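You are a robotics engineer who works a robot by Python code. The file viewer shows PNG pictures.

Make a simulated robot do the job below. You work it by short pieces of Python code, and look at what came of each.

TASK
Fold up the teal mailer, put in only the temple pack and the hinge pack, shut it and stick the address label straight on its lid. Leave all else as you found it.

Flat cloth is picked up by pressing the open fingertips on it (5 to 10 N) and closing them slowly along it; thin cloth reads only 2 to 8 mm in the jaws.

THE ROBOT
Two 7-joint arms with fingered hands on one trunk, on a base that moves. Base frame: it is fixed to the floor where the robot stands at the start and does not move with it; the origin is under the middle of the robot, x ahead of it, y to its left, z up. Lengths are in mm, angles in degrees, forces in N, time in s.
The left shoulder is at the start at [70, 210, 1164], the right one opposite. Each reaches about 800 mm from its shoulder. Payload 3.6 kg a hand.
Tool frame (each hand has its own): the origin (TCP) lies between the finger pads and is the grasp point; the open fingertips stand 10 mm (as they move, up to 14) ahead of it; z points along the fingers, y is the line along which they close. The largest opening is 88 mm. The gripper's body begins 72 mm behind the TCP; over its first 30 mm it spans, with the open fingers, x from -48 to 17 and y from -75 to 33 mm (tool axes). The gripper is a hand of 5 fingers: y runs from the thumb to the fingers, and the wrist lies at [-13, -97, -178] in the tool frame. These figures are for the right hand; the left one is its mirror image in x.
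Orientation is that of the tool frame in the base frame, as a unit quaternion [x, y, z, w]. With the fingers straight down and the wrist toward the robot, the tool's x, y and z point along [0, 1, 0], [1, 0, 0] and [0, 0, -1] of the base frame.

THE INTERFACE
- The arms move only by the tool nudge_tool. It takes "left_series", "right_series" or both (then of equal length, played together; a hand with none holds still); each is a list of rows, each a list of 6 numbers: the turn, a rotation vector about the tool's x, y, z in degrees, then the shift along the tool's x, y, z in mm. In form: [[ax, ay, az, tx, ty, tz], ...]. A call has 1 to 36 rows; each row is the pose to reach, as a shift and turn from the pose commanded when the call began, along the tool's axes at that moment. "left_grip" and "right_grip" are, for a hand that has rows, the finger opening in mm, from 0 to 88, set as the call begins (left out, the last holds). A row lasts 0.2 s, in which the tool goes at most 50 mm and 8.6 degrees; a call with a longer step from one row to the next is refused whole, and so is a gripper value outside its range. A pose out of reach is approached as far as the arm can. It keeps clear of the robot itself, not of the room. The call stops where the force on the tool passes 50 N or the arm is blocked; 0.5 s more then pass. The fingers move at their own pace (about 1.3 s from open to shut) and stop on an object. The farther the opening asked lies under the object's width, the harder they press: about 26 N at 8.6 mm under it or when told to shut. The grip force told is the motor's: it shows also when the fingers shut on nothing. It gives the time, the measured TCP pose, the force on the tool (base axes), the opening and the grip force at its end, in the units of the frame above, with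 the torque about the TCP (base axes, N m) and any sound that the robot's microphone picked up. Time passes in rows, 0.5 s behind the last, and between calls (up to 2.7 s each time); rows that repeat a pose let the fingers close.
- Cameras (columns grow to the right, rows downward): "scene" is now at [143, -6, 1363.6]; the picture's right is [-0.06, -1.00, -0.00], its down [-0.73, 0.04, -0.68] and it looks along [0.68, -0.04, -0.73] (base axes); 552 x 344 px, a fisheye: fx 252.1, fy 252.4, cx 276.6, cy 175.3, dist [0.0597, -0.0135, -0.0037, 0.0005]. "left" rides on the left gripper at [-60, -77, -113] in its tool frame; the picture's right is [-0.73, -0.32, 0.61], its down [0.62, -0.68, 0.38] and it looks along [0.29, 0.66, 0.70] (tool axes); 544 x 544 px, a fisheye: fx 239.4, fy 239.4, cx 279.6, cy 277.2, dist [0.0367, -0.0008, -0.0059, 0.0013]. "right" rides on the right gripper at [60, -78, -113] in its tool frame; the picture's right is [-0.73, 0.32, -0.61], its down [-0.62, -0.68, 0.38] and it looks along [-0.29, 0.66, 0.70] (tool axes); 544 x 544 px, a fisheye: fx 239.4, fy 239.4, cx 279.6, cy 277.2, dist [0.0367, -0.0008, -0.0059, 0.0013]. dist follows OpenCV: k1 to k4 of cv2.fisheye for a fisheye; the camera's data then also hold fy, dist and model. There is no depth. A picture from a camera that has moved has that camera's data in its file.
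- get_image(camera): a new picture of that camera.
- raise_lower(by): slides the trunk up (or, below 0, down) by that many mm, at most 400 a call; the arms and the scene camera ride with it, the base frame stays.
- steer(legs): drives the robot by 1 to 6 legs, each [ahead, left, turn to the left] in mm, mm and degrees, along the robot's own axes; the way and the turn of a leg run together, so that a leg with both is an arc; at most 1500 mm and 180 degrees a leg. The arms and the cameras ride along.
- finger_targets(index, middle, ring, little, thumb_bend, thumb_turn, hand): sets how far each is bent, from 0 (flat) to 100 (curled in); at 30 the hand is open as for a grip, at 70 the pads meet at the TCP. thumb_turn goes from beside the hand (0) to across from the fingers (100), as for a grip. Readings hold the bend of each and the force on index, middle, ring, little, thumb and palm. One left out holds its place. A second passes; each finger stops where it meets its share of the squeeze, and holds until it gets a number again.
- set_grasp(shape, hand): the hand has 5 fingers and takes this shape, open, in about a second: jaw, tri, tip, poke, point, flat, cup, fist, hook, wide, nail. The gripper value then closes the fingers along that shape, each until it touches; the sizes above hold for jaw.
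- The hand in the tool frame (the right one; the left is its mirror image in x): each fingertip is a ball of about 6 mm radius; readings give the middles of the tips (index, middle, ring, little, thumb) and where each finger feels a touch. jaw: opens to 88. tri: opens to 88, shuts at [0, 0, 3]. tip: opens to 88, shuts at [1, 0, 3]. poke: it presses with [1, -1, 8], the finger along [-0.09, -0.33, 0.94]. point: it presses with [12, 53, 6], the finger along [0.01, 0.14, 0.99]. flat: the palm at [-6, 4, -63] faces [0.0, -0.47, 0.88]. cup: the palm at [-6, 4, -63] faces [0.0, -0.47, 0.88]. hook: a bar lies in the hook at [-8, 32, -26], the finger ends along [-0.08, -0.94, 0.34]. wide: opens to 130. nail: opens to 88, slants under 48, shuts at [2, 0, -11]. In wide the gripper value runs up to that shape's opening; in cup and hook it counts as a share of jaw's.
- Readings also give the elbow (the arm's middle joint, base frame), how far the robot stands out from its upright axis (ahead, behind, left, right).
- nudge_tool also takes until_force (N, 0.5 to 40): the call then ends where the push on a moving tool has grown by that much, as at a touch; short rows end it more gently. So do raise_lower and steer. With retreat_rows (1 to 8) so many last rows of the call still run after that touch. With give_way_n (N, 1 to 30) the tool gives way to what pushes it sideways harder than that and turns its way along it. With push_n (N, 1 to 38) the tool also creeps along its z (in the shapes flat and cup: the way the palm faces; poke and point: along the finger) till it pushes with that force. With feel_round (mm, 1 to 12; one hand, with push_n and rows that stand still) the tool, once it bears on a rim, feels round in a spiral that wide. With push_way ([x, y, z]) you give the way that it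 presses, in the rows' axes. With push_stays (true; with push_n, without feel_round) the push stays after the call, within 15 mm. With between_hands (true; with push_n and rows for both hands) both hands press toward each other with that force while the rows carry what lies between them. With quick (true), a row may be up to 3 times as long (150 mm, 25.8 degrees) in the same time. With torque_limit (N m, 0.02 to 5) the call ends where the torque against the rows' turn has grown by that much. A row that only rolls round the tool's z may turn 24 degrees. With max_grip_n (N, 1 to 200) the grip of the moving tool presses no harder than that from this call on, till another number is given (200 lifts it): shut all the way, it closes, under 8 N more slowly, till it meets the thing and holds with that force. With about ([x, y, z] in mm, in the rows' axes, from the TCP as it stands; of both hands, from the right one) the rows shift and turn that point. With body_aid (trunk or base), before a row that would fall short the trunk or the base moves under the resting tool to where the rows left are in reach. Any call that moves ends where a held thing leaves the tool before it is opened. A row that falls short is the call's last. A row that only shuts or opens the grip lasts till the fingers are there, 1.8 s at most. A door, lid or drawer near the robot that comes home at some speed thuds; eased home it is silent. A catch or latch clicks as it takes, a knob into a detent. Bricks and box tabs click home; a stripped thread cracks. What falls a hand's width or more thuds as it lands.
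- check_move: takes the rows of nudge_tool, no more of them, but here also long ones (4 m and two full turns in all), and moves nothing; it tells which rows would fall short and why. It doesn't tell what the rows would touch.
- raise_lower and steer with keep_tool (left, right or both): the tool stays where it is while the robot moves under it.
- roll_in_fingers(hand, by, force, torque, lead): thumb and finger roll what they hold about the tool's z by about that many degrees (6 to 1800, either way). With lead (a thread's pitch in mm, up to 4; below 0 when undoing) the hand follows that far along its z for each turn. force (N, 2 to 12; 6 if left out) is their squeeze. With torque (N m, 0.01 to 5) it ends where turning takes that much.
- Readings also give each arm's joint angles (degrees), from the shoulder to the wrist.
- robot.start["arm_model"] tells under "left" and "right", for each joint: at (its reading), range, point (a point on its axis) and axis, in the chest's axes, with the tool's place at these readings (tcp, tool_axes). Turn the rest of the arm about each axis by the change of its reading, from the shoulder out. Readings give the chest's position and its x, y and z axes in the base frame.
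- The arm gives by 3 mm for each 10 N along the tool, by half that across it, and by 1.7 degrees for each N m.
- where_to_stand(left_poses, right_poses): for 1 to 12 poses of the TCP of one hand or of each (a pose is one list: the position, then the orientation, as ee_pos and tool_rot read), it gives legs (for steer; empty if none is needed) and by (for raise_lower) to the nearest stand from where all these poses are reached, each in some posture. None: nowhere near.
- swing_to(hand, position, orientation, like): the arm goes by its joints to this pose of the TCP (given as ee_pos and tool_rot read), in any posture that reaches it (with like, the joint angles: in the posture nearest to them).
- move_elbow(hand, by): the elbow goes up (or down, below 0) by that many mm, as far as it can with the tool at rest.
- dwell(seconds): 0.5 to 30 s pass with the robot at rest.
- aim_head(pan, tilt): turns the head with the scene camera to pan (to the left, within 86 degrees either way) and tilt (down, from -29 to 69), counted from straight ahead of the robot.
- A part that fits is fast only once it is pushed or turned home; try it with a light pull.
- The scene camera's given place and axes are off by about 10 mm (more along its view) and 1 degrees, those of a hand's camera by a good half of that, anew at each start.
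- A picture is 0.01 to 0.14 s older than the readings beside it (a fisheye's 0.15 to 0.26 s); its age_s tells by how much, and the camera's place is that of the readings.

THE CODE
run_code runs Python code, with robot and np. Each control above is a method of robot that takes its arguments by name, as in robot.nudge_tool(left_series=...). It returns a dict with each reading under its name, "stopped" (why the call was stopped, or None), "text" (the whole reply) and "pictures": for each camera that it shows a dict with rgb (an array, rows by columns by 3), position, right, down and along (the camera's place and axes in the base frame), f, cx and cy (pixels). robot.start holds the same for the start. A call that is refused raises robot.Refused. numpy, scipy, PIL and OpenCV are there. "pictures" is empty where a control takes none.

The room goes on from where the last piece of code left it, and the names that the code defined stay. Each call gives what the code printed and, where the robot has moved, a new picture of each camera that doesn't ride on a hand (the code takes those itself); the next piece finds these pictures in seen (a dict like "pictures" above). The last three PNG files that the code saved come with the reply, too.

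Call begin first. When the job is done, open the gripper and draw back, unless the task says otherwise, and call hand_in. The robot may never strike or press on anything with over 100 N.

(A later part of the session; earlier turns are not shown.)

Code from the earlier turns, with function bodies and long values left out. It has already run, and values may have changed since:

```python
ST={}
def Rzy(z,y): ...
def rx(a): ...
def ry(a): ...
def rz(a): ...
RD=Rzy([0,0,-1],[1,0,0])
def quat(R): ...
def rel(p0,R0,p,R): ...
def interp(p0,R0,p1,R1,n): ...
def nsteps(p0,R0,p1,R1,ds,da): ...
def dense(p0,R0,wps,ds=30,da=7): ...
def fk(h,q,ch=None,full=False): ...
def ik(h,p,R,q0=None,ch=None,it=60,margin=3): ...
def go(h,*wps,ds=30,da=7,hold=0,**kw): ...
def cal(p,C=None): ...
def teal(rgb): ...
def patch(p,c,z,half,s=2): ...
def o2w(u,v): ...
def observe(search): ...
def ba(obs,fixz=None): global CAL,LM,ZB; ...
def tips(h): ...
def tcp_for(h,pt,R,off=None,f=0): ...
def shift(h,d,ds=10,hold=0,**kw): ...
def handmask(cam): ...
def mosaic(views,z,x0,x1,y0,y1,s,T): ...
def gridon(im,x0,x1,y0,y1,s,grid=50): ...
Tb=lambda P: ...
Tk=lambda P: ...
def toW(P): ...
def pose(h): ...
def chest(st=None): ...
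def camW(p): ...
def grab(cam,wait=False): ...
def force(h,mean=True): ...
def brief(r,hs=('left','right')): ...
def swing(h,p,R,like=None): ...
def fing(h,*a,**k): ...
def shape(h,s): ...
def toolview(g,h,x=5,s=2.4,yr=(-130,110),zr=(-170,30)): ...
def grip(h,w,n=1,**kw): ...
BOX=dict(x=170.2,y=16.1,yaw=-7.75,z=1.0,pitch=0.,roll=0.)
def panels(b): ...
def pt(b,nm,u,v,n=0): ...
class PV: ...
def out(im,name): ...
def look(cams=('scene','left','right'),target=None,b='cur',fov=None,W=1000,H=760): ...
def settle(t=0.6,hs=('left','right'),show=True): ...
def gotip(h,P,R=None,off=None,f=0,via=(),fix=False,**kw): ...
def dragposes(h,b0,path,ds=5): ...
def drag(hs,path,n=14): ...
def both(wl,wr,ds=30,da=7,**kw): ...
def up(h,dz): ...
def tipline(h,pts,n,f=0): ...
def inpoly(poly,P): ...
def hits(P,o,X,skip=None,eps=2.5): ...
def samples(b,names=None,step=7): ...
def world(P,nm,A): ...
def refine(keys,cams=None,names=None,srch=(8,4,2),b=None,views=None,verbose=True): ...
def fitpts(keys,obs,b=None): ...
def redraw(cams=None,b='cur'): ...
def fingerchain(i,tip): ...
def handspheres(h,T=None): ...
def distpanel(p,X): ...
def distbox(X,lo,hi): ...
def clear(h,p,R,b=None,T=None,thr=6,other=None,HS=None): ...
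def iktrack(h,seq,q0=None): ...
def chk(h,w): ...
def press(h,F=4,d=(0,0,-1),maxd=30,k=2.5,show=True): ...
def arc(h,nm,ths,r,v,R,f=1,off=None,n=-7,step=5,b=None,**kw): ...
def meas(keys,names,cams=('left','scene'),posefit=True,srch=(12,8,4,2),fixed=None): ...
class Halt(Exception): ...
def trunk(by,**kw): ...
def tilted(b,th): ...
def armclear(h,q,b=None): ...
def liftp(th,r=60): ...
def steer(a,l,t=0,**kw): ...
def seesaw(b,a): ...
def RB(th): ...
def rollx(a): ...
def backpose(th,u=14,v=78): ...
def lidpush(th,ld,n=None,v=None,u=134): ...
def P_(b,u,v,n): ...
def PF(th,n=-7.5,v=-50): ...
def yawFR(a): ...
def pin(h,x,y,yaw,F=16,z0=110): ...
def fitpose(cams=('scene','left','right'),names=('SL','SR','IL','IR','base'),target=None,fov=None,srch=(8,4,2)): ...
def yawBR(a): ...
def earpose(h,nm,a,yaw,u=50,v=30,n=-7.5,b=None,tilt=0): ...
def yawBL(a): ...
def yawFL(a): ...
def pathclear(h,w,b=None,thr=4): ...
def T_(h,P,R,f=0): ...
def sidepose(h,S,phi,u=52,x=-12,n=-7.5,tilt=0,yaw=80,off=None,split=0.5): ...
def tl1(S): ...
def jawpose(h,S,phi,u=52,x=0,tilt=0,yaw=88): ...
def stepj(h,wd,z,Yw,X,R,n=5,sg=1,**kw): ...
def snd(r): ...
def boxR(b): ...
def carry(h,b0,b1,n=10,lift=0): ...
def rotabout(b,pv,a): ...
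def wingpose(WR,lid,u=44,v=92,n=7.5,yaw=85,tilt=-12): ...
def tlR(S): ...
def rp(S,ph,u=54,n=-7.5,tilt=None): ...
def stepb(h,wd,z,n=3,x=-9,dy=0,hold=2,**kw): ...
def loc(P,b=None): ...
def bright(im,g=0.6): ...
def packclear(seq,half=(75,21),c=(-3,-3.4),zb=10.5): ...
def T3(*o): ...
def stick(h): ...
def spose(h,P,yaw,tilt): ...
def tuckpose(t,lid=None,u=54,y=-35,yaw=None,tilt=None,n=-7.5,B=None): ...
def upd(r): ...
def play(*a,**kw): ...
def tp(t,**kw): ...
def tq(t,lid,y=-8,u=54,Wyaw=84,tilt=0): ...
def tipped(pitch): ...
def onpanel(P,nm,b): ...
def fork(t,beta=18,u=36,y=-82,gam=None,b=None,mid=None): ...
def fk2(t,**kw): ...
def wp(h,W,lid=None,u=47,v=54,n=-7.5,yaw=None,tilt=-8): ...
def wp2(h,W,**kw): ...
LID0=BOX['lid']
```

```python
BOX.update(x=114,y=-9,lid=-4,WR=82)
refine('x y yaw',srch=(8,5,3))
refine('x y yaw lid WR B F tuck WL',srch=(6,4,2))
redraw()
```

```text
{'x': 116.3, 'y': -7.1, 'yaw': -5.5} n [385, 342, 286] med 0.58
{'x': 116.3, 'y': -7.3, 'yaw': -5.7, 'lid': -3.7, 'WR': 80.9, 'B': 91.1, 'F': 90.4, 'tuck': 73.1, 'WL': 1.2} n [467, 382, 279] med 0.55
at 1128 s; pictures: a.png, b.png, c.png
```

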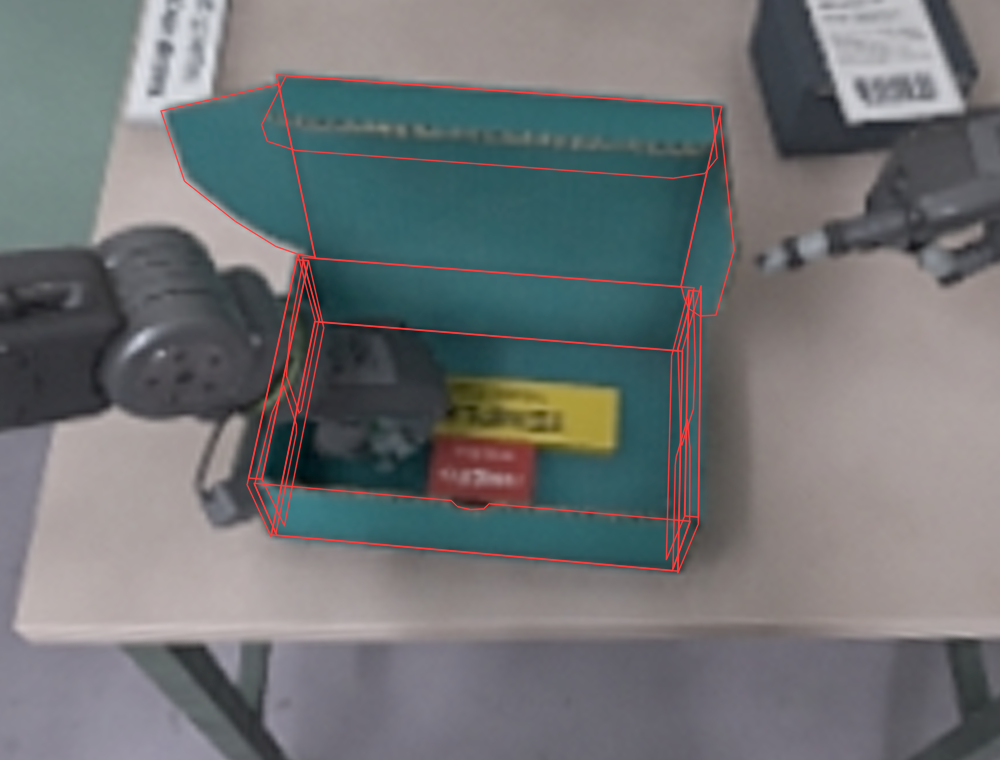

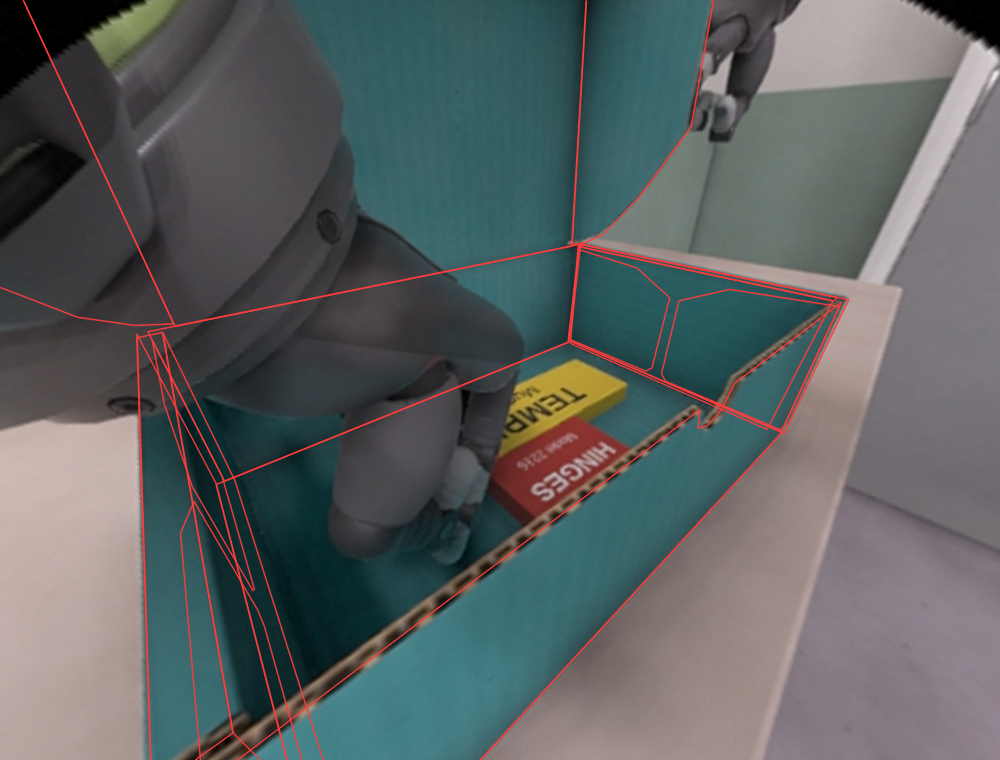

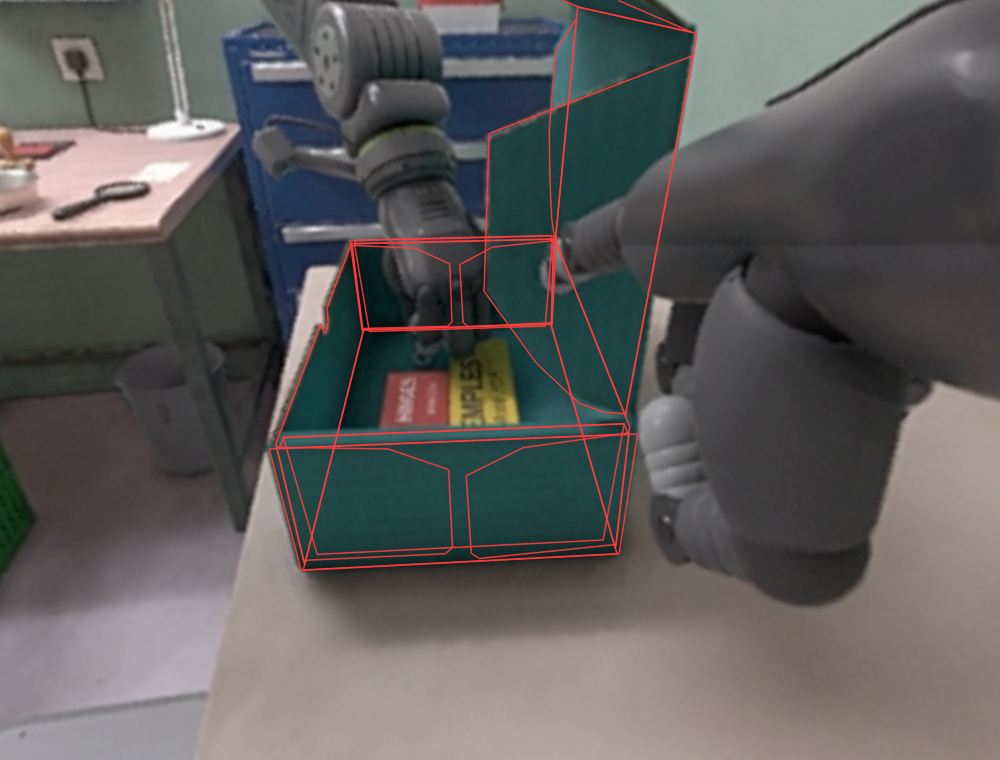

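```python
BOX['tuck']=62
print(loc(pose('left')[0]))
press('left',18,maxd=0)
W0=81; LID0=-3.7
def wp3(h,W,**kw):
    kw.setdefault('lid',LID0+np.interp(W,[80,100,125],[0,0,-2])); kw.setdefault('u',43); kw.setdefault('v',82); return wp(h,W,**kw)
for W in (60,81,95,110,120,130):
    w,b=wp3('right',W); print(W,w[0].round(0),clear('right',*w,b,thr=5))
```

```text
[-16.82  50.22   5.8 ]
left pressing 16.5 tip [97.42 51.68  9.15] [17.9, 0.0, 0.0, 0.1, 0.0, 0.1]
60 [ 158. -224.  126.] ['WR/idx3:1']
81 [ 145. -210.  126.] ['WR/idx3:1']
95 [ 139. -200.  127.] ['WR/idx3:1']
110 [ 137. -188.  127.] ['WR/idx3:0']
120 [ 138. -181.  127.] ['WR/idx3:0']
130 [ 141. -175.  127.] ['WR/idx3:0']
at 1131 s; pictures: scene
```

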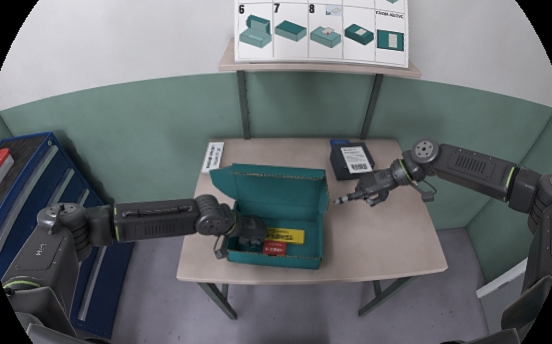

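```python
w=[wp3('right',W)[0] for W in (70,81,90,98,106,114,122)]
r=go('right',*w,ds=6,da=4,hold=2)
settle()
BOX.update(WR=118)
look()
refine('x y yaw lid WR',srch=(8,4,2)); redraw()
```

```text
t=1135.1
 right p=[ 136.5 -180.   126.5] Fm=[-0.7 -1.5 -0.8] w=71.1 ff=[1.6, 0.1, 0.1, 0.0, 0.0, 0.0] q=[87, 57, -116, 100, 130, -31, -66]
  * left_touch: [[-6.9, -12.3, 2.0], None, None, None, None]
  * right_touch: [[10.4, 91.9, -29.3], None, None, None, None]
t=1136.0
 left p=[104.8  43.1   3.7] Fm=[ 0.9 -0.1 16.5] w=0.1 ff=[16.1, 0.0, 0.1, 0.0, 0.0, 0.1] q=[58, 38, -97, 95, 66, -31, -10]
 right p=[ 136.6 -179.7  126.6] Fm=[-0.8 -0.6  0.4] w=64.1 ff=[0.6, 0.0, 0.1, 0.1, 0.0, 0.0] q=[87, 57, -116, 100, 130, -31, -66]
  * left_touch: [[-6.9, -11.6, 2.6], None, None, None, None]
  * right_touch: [[15.1, 82.7, -15.3], None, None, None, None]
{'x': 116.0, 'y': -7.5, 'yaw': -5.6, 'lid': -9.2, 'WR': 108.6} n [475, 318, 414] med 0.65
at 1137 s; pictures: scene, a.png, b.png, c.png
```

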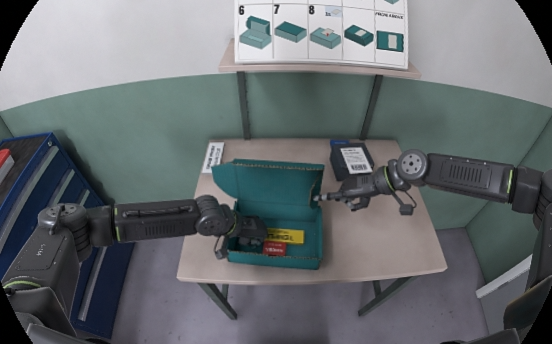

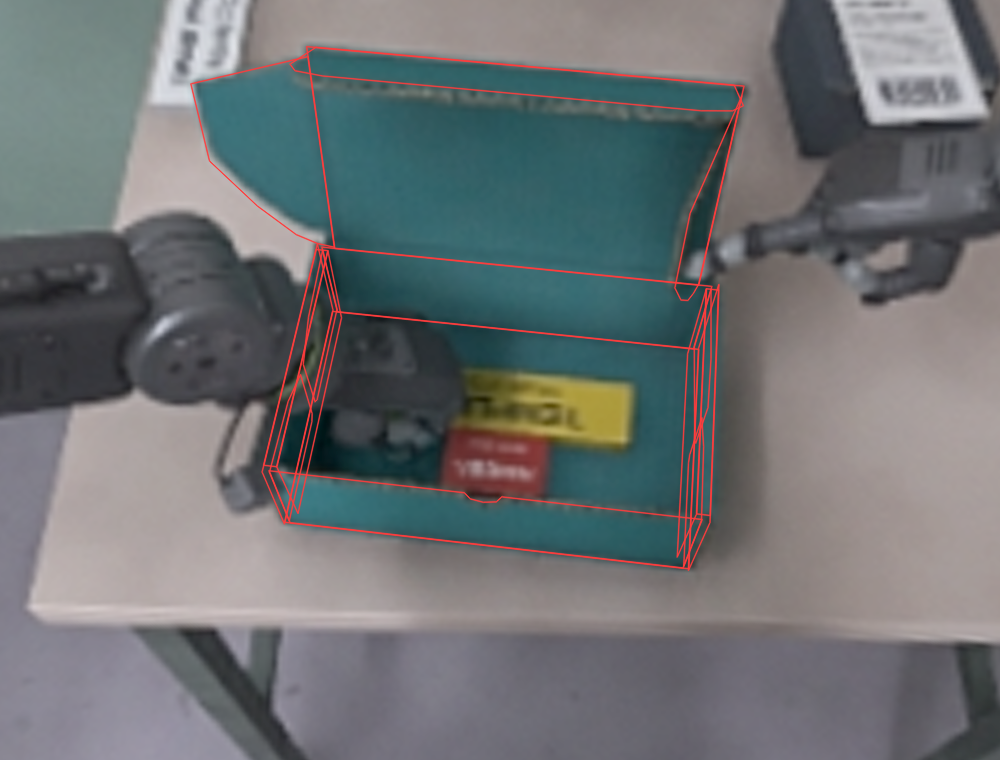

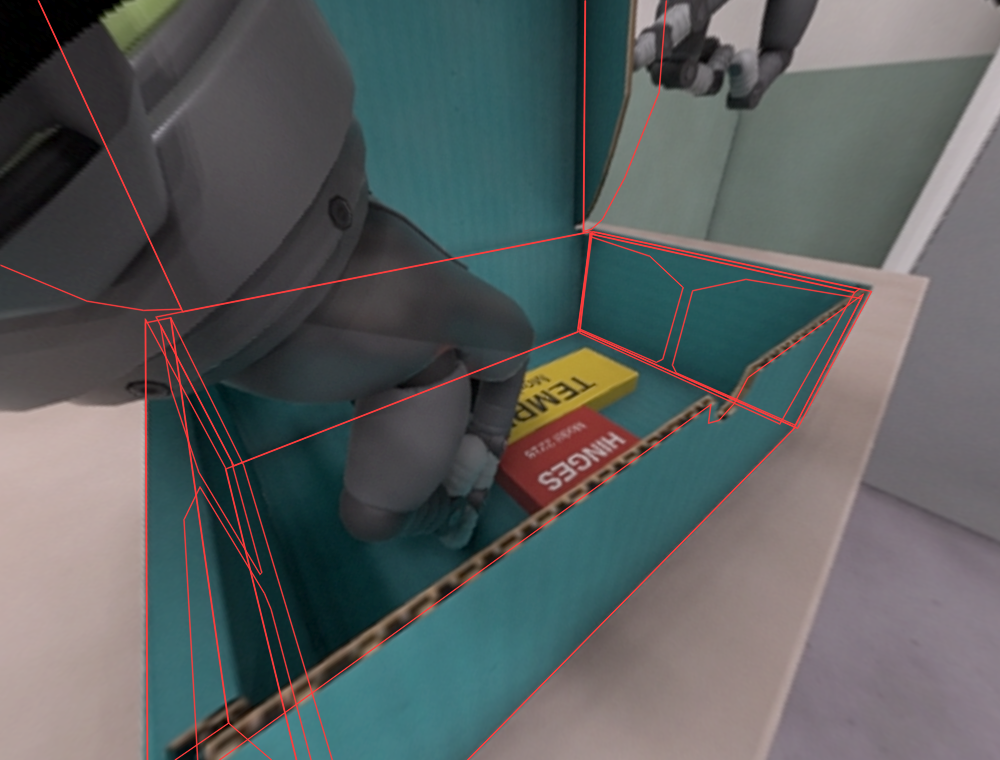

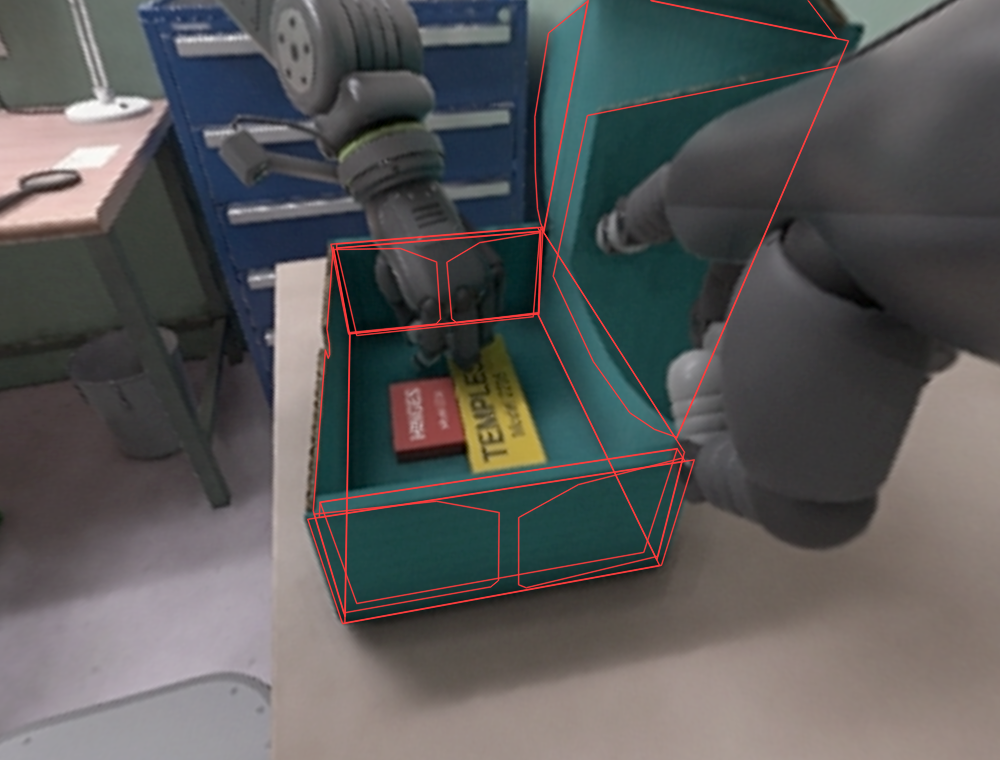

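```python
BOX.update(WR=121,lid=-10,tuck=66)
refine('x y yaw lid WR B',srch=(5,3,2)); redraw()
print(onpanel(tips('right')[0],'WR',BOX))
```

```text
{'x': 115.9, 'y': -7.5, 'yaw': -5.7, 'lid': -5.0, 'WR': 127.4, 'B': 88.3} n [480, 334, 426] med 0.51
[ 51.85  73.6  -23.43]
at 1137 s; pictures: a.png, b.png, c.png
```

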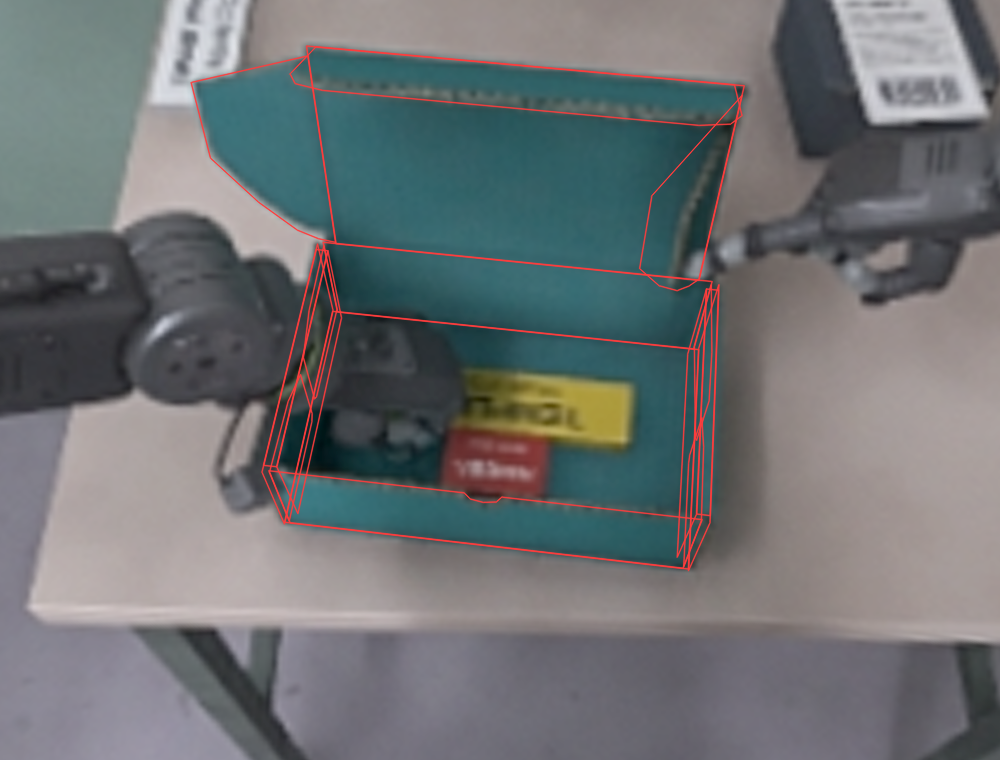

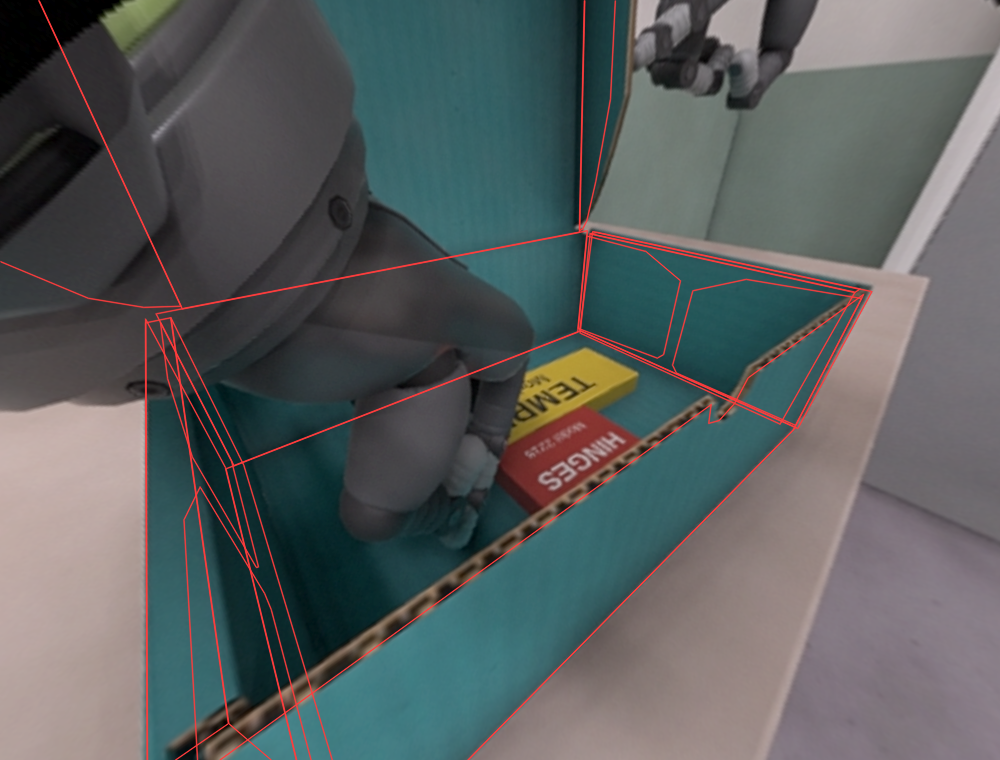

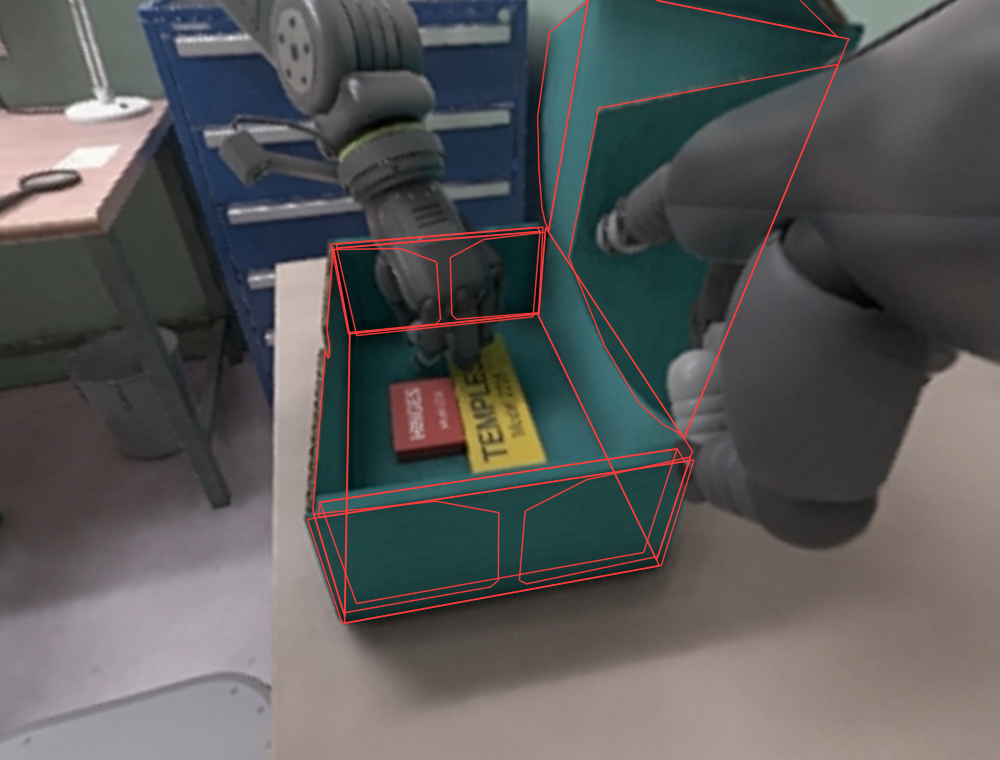

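```python
BOX.update(WR=115,lid=-8.5,B=90.5,tuck=63)
w=[wp3('right',W,lid=l)[0] for W,l in ((126,-8),(132,-9.5))]
print([x[0].round(0) for x in w],[clear('right',*x,dict(BOX,WR=128,lid=-10),thr=5) for x in w])
r=go('right',*w,ds=4,da=4,hold=3)
g1=grab('left'); g2=grab('scene')
w=[wp3('right',W,lid=l)[0] for W,l in ((122,-7),(110,-5),(95,-4),(75,-4),(60,-4))]
r=go('right',*w,ds=8,da=4,hold=2); settle()
BOX.update(WR=90,lid=-5)
look()
refine('x y yaw lid WR',srch=(8,4,2)); redraw()
```

```text
[array([ 144., -178.,  129.]), array([ 149., -174.,  129.])] [[], ['WR/idx3:5']]
t=1139.2
 right p=[ 149.9 -174.6  131.5] Fm=[-0.9 -1.2 -0.1] w=73.1 ff=[1.6, 0.0, 0.1, 0.0, 0.0, 0.0] q=[87, 55, -115, 98, 130, -32, -65]
  * left_touch: [[-7.4, -10.9, 3.2], None, None, None, None]
  * right_touch: [[-0.5, 94.1, -32.0], None, None, None, None]
t=1142.2
 right p=[ 158.9 -224.8  127. ] Fm=[ 0.1  0.2 -0.4] w=67.1 ff=[0.0, 0.1, 0.0, 0.0, 0.0, 0.0] q=[81, 55, -107, 84, 138, -53, -89]
  * left_touch: [[-7.3, -10.8, 3.0], None, None, None, None]
t=1142.8
 left p=[105.5  42.7   5.1] Fm=[ 0.2  0.3 18.5] w=0.1 ff=[19.4, 0.0, 0.1, 0.1, 0.1, 0.0] q=[58, 38, -97, 95, 66, -31, -10]
 right p=[ 158.8 -224.8  127. ] Fm=[-0.   0.2  0.1] w=67.0 ff=[0.0, 0.0, 0.0, 0.0, 0.0, 0.1] q=[81, 55, -107, 84, 138, -53, -89]
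  * left_touch: [[-7.1, -10.6, 3.1], None, None, None, None]
{'x': 116.0, 'y': -7.1, 'yaw': -5.5, 'lid': -9.8, 'WR': 94.2} n [461, 308, 319] med 0.55
at 1143 s; pictures: scene, a.png, b.png, c.png
```

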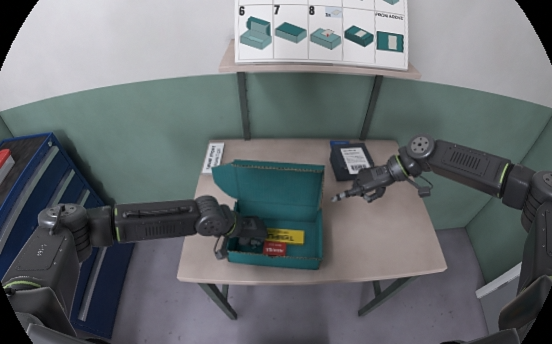

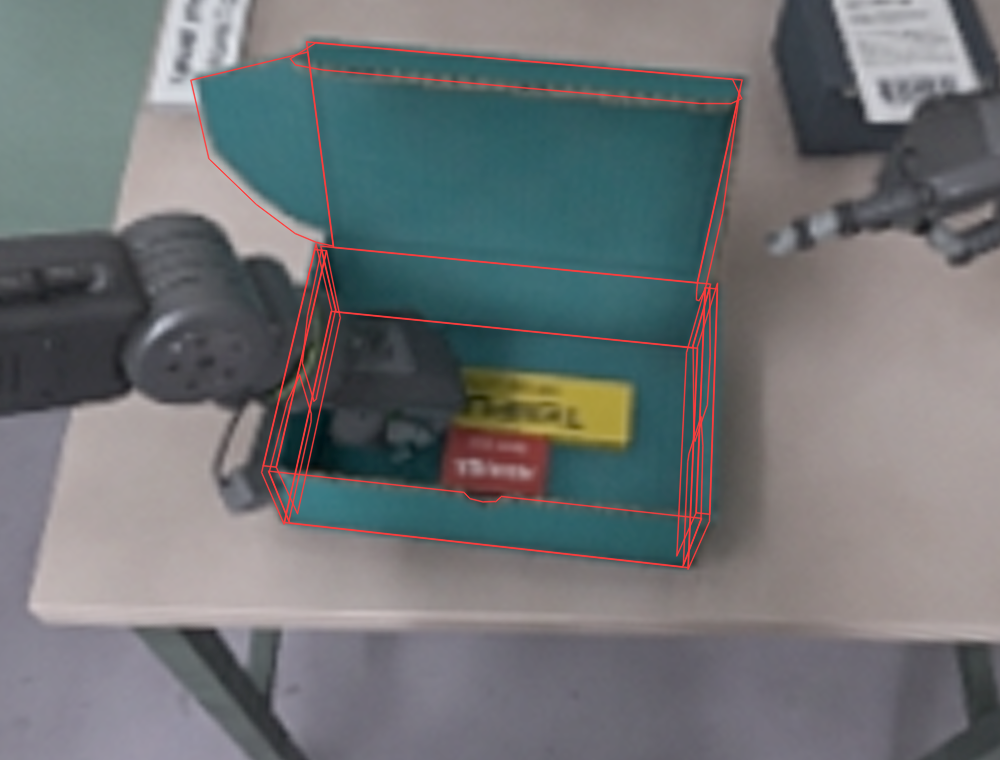

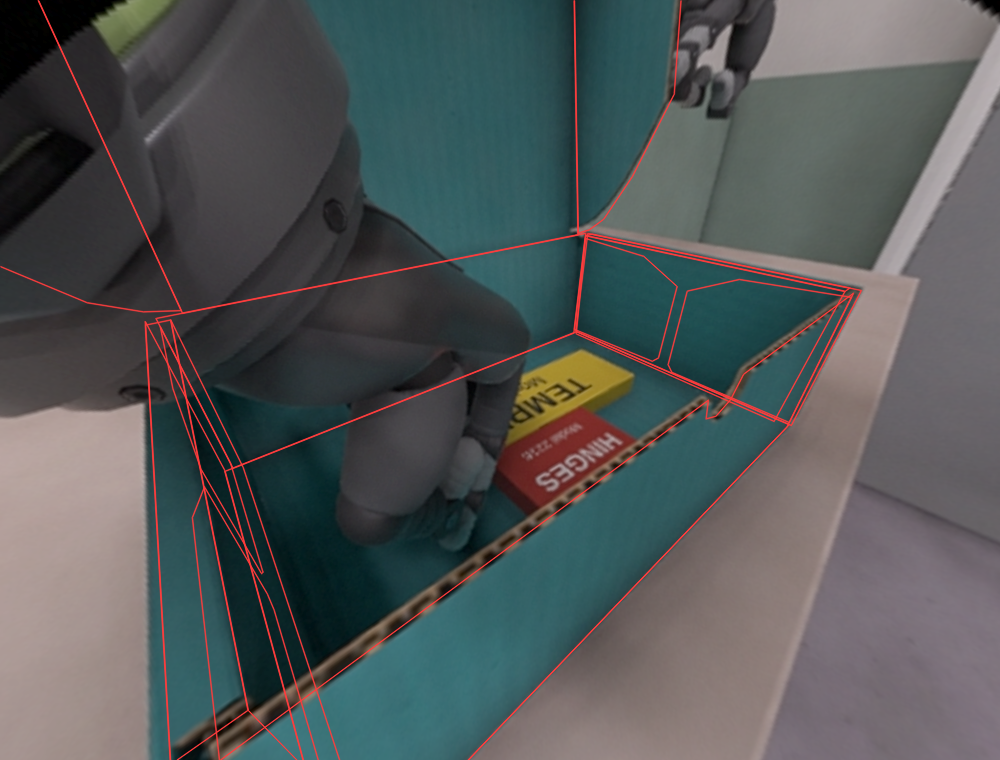

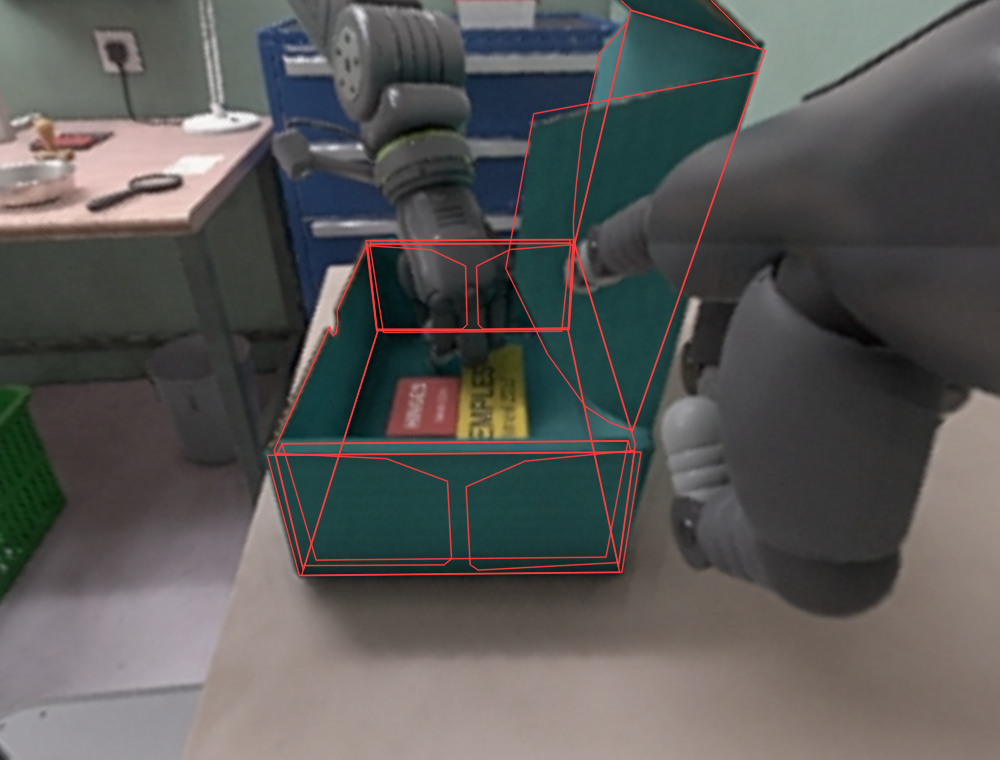

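```python
refine('x y yaw lid WR B tuck',srch=(5,3,2))
BOX['tuck']=64
pL,RL=pose('left'); pR,RR_=pose('right')
wl=[(pL+[0,0,25],RL),(pL+[-5,5,130],RL)]
pathclear('left',wl)
go('left',*wl,ds=15,quiet=True)
R=rz(BOX['yaw']+66)@RD
w=[(pR+[-20,-30,30],RR_),(np.array([80,-170,170.]),R)]
pathclear('right',w); go('right',*w,quiet=True)
shape('right','poke'); print(ST['right_fingertips'])
settle()
```

```text
{'x': 115.8, 'y': -7.1, 'yaw': -5.5, 'lid': -5.9, 'WR': 92.8, 'B': 87.7, 'tuck': 64.6} n [479, 312, 338] med 0.51
left path: []  []
right path: []  []
[[2.0, 0.9, 3.2], [-6.2, -3.6, -38.7], [-21.6, -6.7, -46.1], [-30.0, -7.2, -51.9], [4.6, -2.8, -34.6]]
t=1148.9
 left p=[ 97.7  50.9 127.5] Fm=[ 0.4  0.  -0.1] w=0.1 ff=[0.1, 0.0, 0.0, 0.0, 0.0, 0.1] q=[68, 46, -92, 113, 70, -43, -2]
 right p=[  78.  -169.9  168.7] Fm=[-0.2 -0.1 -0.1] w=0.0 ff=[0.0, 0.0, 0.0, 0.0, 0.1, 0.1] q=[99, 64, -122, 125, 76, -31, 3]
at 1149 s; pictures: scene
```

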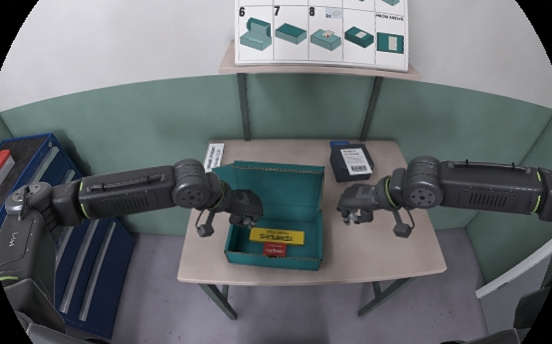

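```python
W0=1; LID0=BOX['lid']
pL,RL=pose('left')
R=rz(BOX['yaw']-90)@ry(-8)@RD
w=[(np.array([70,170,160.]),RL),(np.array([110,300,140.]),R)]
pathclear('left',w); print(chk('left',w)); go('left',*w,quiet=True)
stick('left')
pin('right',-21,-58,66,F=18)
for W in (-15,1,20,45,70,90,110,125):
    x,b=wp2('left',W); print(W,x[0].round(0),clear('left',*x,b,thr=5))
look()
refine('x y yaw lid WL WR B tuck',srch=(6,4,2)); redraw()
```

```text
left path: []  []
every row is in reach
None
left [-10.3, 79.4, -18.8]
pin path [['WR/lit1:6'], ['WR/lit1:4', 'WR/palm:5']]
right pressing 18.6 tip [ 88.35 -64.5    7.88] [18.7, 0.0, 0.0, 0.0, 0.0, 0.0]
-15 [277. 196. 121.] ['WL/idx3:1']
1 [264. 202. 123.] ['WL/idx3:0']
20 [242. 205. 125.] ['WL/idx3:0']
45 [220. 202. 127.] ['WL/idx3:-0']
70 [200. 192. 128.] ['WL/idx3:-1']
90 [189. 179. 129.] ['WL/idx3:-1']
110 [184. 165. 130.] ['WL/idx3:-1']
125 [184. 155. 130.] ['WL/idx3:-1']
{'x': 115.5, 'y': -7.5, 'yaw': -5.1, 'lid': -4.3, 'WL': 0.7, 'WR': 94.8, 'B': 86.1, 'tuck': 66.3} n [526, 345, 355] med 0.48
at 1165 s; pictures: scene, a.png, b.png, c.png
```

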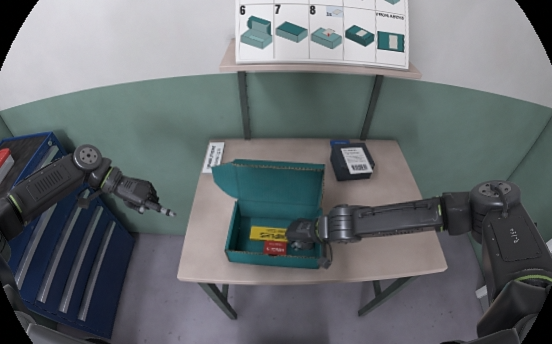

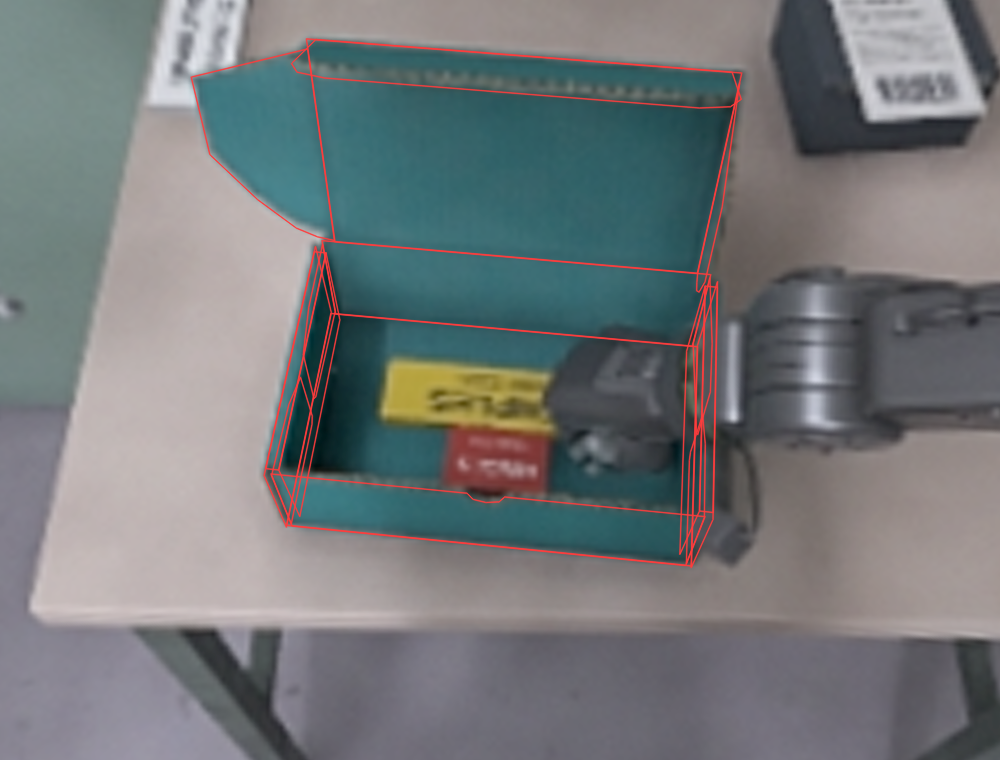

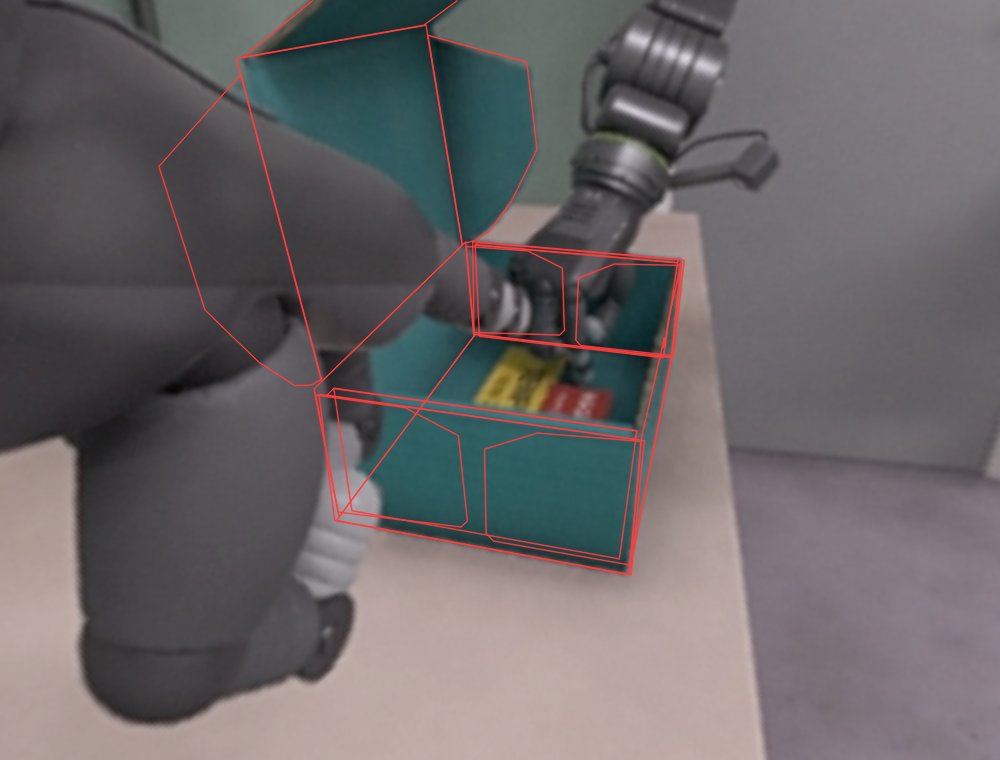

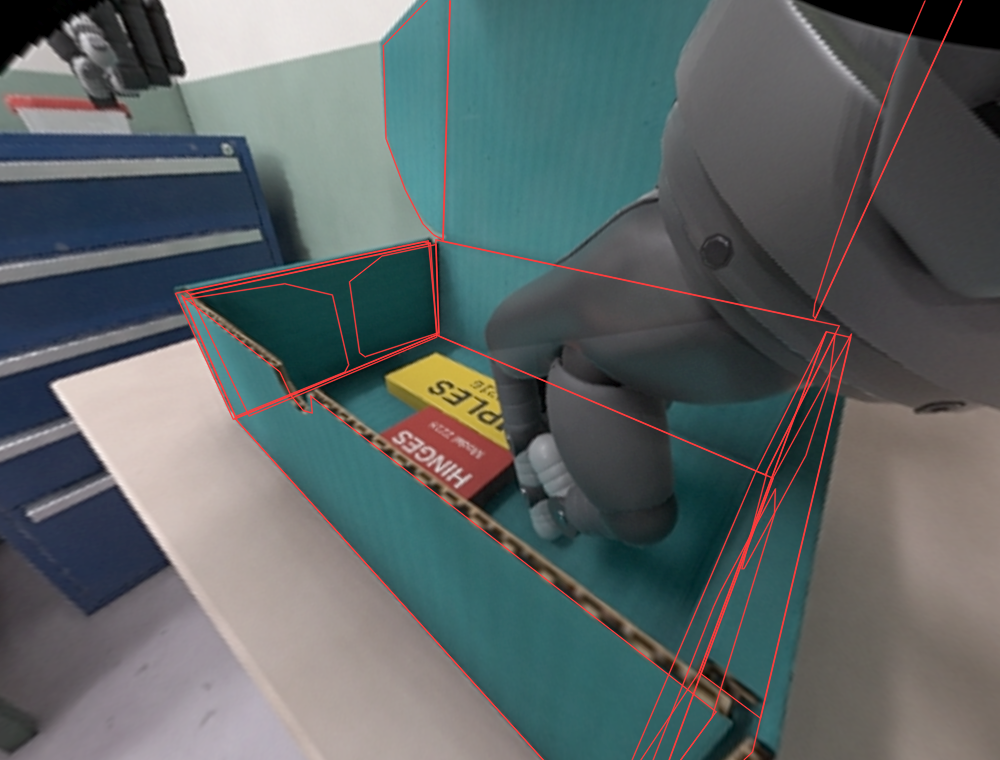

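```python
W0=1; LID0=BOX['lid']
x,b=wp2('left',-18)
w=[(x[0]+[5,75,5],x[1]),x]
pathclear('left',w); print(chk('left',w))
go('left',*w,quiet=True,ds=20)
print(onpanel(tips('left')[0],'WL',BOX))
w=[wp2('left',W)[0] for W in (-8,1,10,20,30,40,50,60)]
r=go('left',*w,ds=6,da=4,hold=2); settle()
BOX.update(WL=58,lid=LID0+3)
look()
refine('x y yaw lid WL B',srch=(8,4,2)); redraw()
```

```text
left path: []  []
left hand would fall short: row 1, 2 (row 1: joint 5, 6 at its end (1 is at the shoulder); short by 75.0 mm and 7.0 degrees; no clear posture reaches the last pose from here; it does with the base 100.0 mm ahead and 0.0 to the left; it does with the tool turned by [4.0, -30.0, 3.0] degrees about the base axes; with body_aid the robot looks for a place from which the rows are in reach)
None
['left hand would fall short: row 6, 7, 8, 9, 10, 11, 12, 13 (row 6: joint 5, 6 at its end (1 is at the shoulder); short by 11.0 mm and 1.0 degrees; no clear posture reaches the last pose from here; it does with the base 100.0 mm ahead and 0.0 to the left; it does with the tool turned by [4.0, -30.0, 3.0] degrees about the base ax']
Traceback (most recent call last):
  File "code199", line 5, in <module>
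    go('left',*w,quiet=True,ds=20)
    ~~^^^^^^^^^^^^^^^^^^^^^^^^^^^^
  File "code7", line 32, in go
    return play(**{('L' if h=='left' else 'Rr'):s},**kw)
  File "code158", line 11, in play
    n=len(LEANT); r=_play_old(*a,**kw)
                    ~~~~~~~~~^^^^^^^^^
  File "code69", line 10, in play
    print([l[:330] for l in c['text'].split('\n') if 'fall short' in l]); raise Halt('not in reach; nothing moved')
                                                                          ^^^^^^^^^^^^^^^^^^^^^^^^^^^^^^^^^^^^^^^^^
Halt: not in reach; nothing moved
at 1165 s; pictures: scene
```

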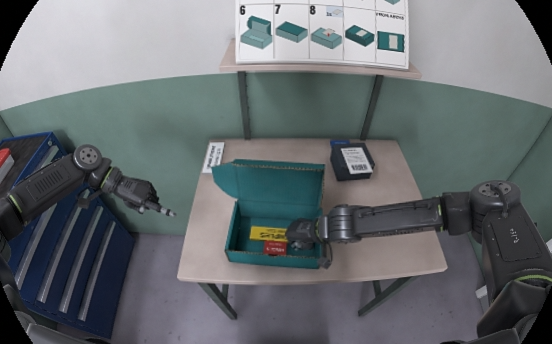

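```python
print(chest(), ST['left_joints'] if 'left_joints' in ST else [k for k in ST])
```

```text
(array([-336.34,   -7.18,  449.3 ]), array([[ 1.,  0.,  0.],
       [-0.,  1.,  0.],
       [-0., -0.,  1.]])) ['stopped', 'text', 'time', 'left_ee_pos', 'left_tool_rot', 'left_force', 'left_moment', 'left_gripper_width', 'left_finger_force', 'left_shape', 'left_bend', 'left_finger forces', 'left_fingertips', 'left_joint angles', 'left_elbow', 'right_ee_pos', 'right_tool_rot', 'right_force', 'right_moment', 'right_gripper_width', 'right_finger_force', 'right_shape', 'right_bend', 'right_finger forces', 'right_fingertips', 'right_joint angles', 'right_elbow', 'trunk travel left (down, up)', 'robot x, y, heading', 'stands out', 'chest position', 'chest axes', 'head pan, tilt', 'arm_model', "left joints allow a turn about the tool's z of", 'taken', "right joints allow a turn about the tool's z of", 'right hand out of reach, approached as far as the arm can', 'stopped in row 21 (right hand)', 'left_mean force', 'right_mean force', 'right_touch', 'stopped in row 20 (right hand)', 'left_touch', 'stopped in row 11 (left hand)', 'stopped in row 12 (right hand)', 'stopped in row 10 (right hand)', 'stopped in row 9 (left hand)', 'stopped in row 11 (right hand)', 'stopped in row 8 (left hand)', 'stopped in row 7 (left hand)', 'stops so far', 'stopped in row 12 (left hand)', 'stopped in row 6 (left hand)', 'stopped in row 6 (right hand)', 'stopped in row 8 (right hand)', 'stopped in row 5 (left hand)', 'stopped in row 4 (left hand)', 'heard', 'stopped in row 13 (right hand)', 'stopped in row 7 (right hand)']
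at 1165 s; pictures: none, as the robot has not moved
```

```python
cp,cR=chest()
def test(dx,dy,dt,dz,yaw0,tilt=-8):
    ch=(cp+[dx,dy,dz],rz(dt)@cR); q=None; res=[]
    for W in (-18,10,45,90,128):
        x,b=wp2('left',W,yaw=np.interp(W,[-10,30,90,125],[yaw0,yaw0-3,90,82]),tilt=tilt); q,e,a=ik('left',*x,q,ch); res.append(round(e+a,0))
        if W==-18: q1=q.round(0)
    q2,e,a=ik('right',*pose('right'),None,ch)
    return res,q1,round(e+a),q2.round(0)
for args in [(0,0,0,0,100),(0,0,0,0,95),(60,0,0,0,104),(60,0,-6,0,104),(80,30,-6,0,104),(80,0,-10,0,104),(100,20,-6,0,106),(60,0,-6,-40,104)]:
    print(args,*test(*args))
print(ST['stands out'])
```

```text
(0, 0, 0, 0, 100) [13.0, 2.0, 0.0, 0.0, 0.0] [  81.   23. -121.   29.  161.  -78. -115.] 0 [ 50.  41. -88. 102.  48. -36.  10.]
(0, 0, 0, 0, 95) [4.0, 0.0, 0.0, 0.0, 0.0] [  80.   23. -119.   29.  161.  -78. -112.] 0 [ 50.  41. -88. 102.  48. -36.  10.]
(60, 0, 0, 0, 104) [0.0, 0.0, 0.0, 0.0, 0.0] [  78.   33. -103.   48.  142.  -78. -108.] 0 [ 43.  45. -88. 113.  34. -40.  20.]
(60, 0, -6, 0, 104) [0.0, 0.0, 0.0, 0.0, 0.0] [  71.   46.  -88.   58.  131.  -78. -103.] 0 [ 46.  38. -89. 109.  39. -40.  14.]
(80, 30, -6, 0, 104) [0.0, 0.0, 0.0, 0.0, 0.0] [ 66.  48. -82.  69. 125. -74. -95.] 0 [ 44.  45. -89. 114.  38. -39.  13.]
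(80, 0, -10, 0, 104) [0.0, 0.0, 0.0, 0.0, 0.0] [ 64.  57. -80.  71. 127. -75. -98.] 0 [ 45.  35. -90. 110.  38. -42.  13.]
(100, 20, -6, 0, 106) [0.0, 0.0, 0.0, 0.0, 0.0] [ 66.  51. -83.  73. 126. -74. -96.] 0 [ 41.  44. -89. 117.  33. -41.  17.]
(60, 0, -6, -40, 104) [0.0, 0.0, 0.0, 0.0, 0.0] [  78.   48.  -94.   63.  135.  -78. -100.] 0 [ 51.  40. -90. 115.  42. -45.  17.]
[507.0, 267.0, 548.0, 451.0]
at 1165 s; pictures: none, as the robot has not moved
```

```python
shift('right',[0,0,22],quiet=True)
steer(60,0,-6,keep_tool='right')
print(loc(tips('right')[0]),pose('left')[0])
look()
refine('x y yaw lid WL WR B',srch=(8,4,2)); redraw()
```

```text
chest [-272.49  -10.18  448.8 ] [180.5, 258.7, -20.2] None
[-17.88 -57.16  22.01] [199.48 249.23 138.8 ]
Traceback (most recent call last):
  File "code21", line 49, in look
    g=grab(c); d=np.linalg.norm(g['position']-target)
  File "code19", line 15, in grab
    q=camW(p); q['tips']={h:tips(h) for h in('left','right')}; q['poses']={h:pose(h) for h in('left','right')}
  File "code19", line 9, in camW
    q=cal(p); q['position']=toW(q['position'])
  File "code14", line 6, in cal
    c=(C or CAL)[p['cam']]; R=cR(p); q=dict(p)
                              ~~^^^
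TypeError: 'numpy.ndarray' object is not callable
at 1168 s; pictures: scene
```

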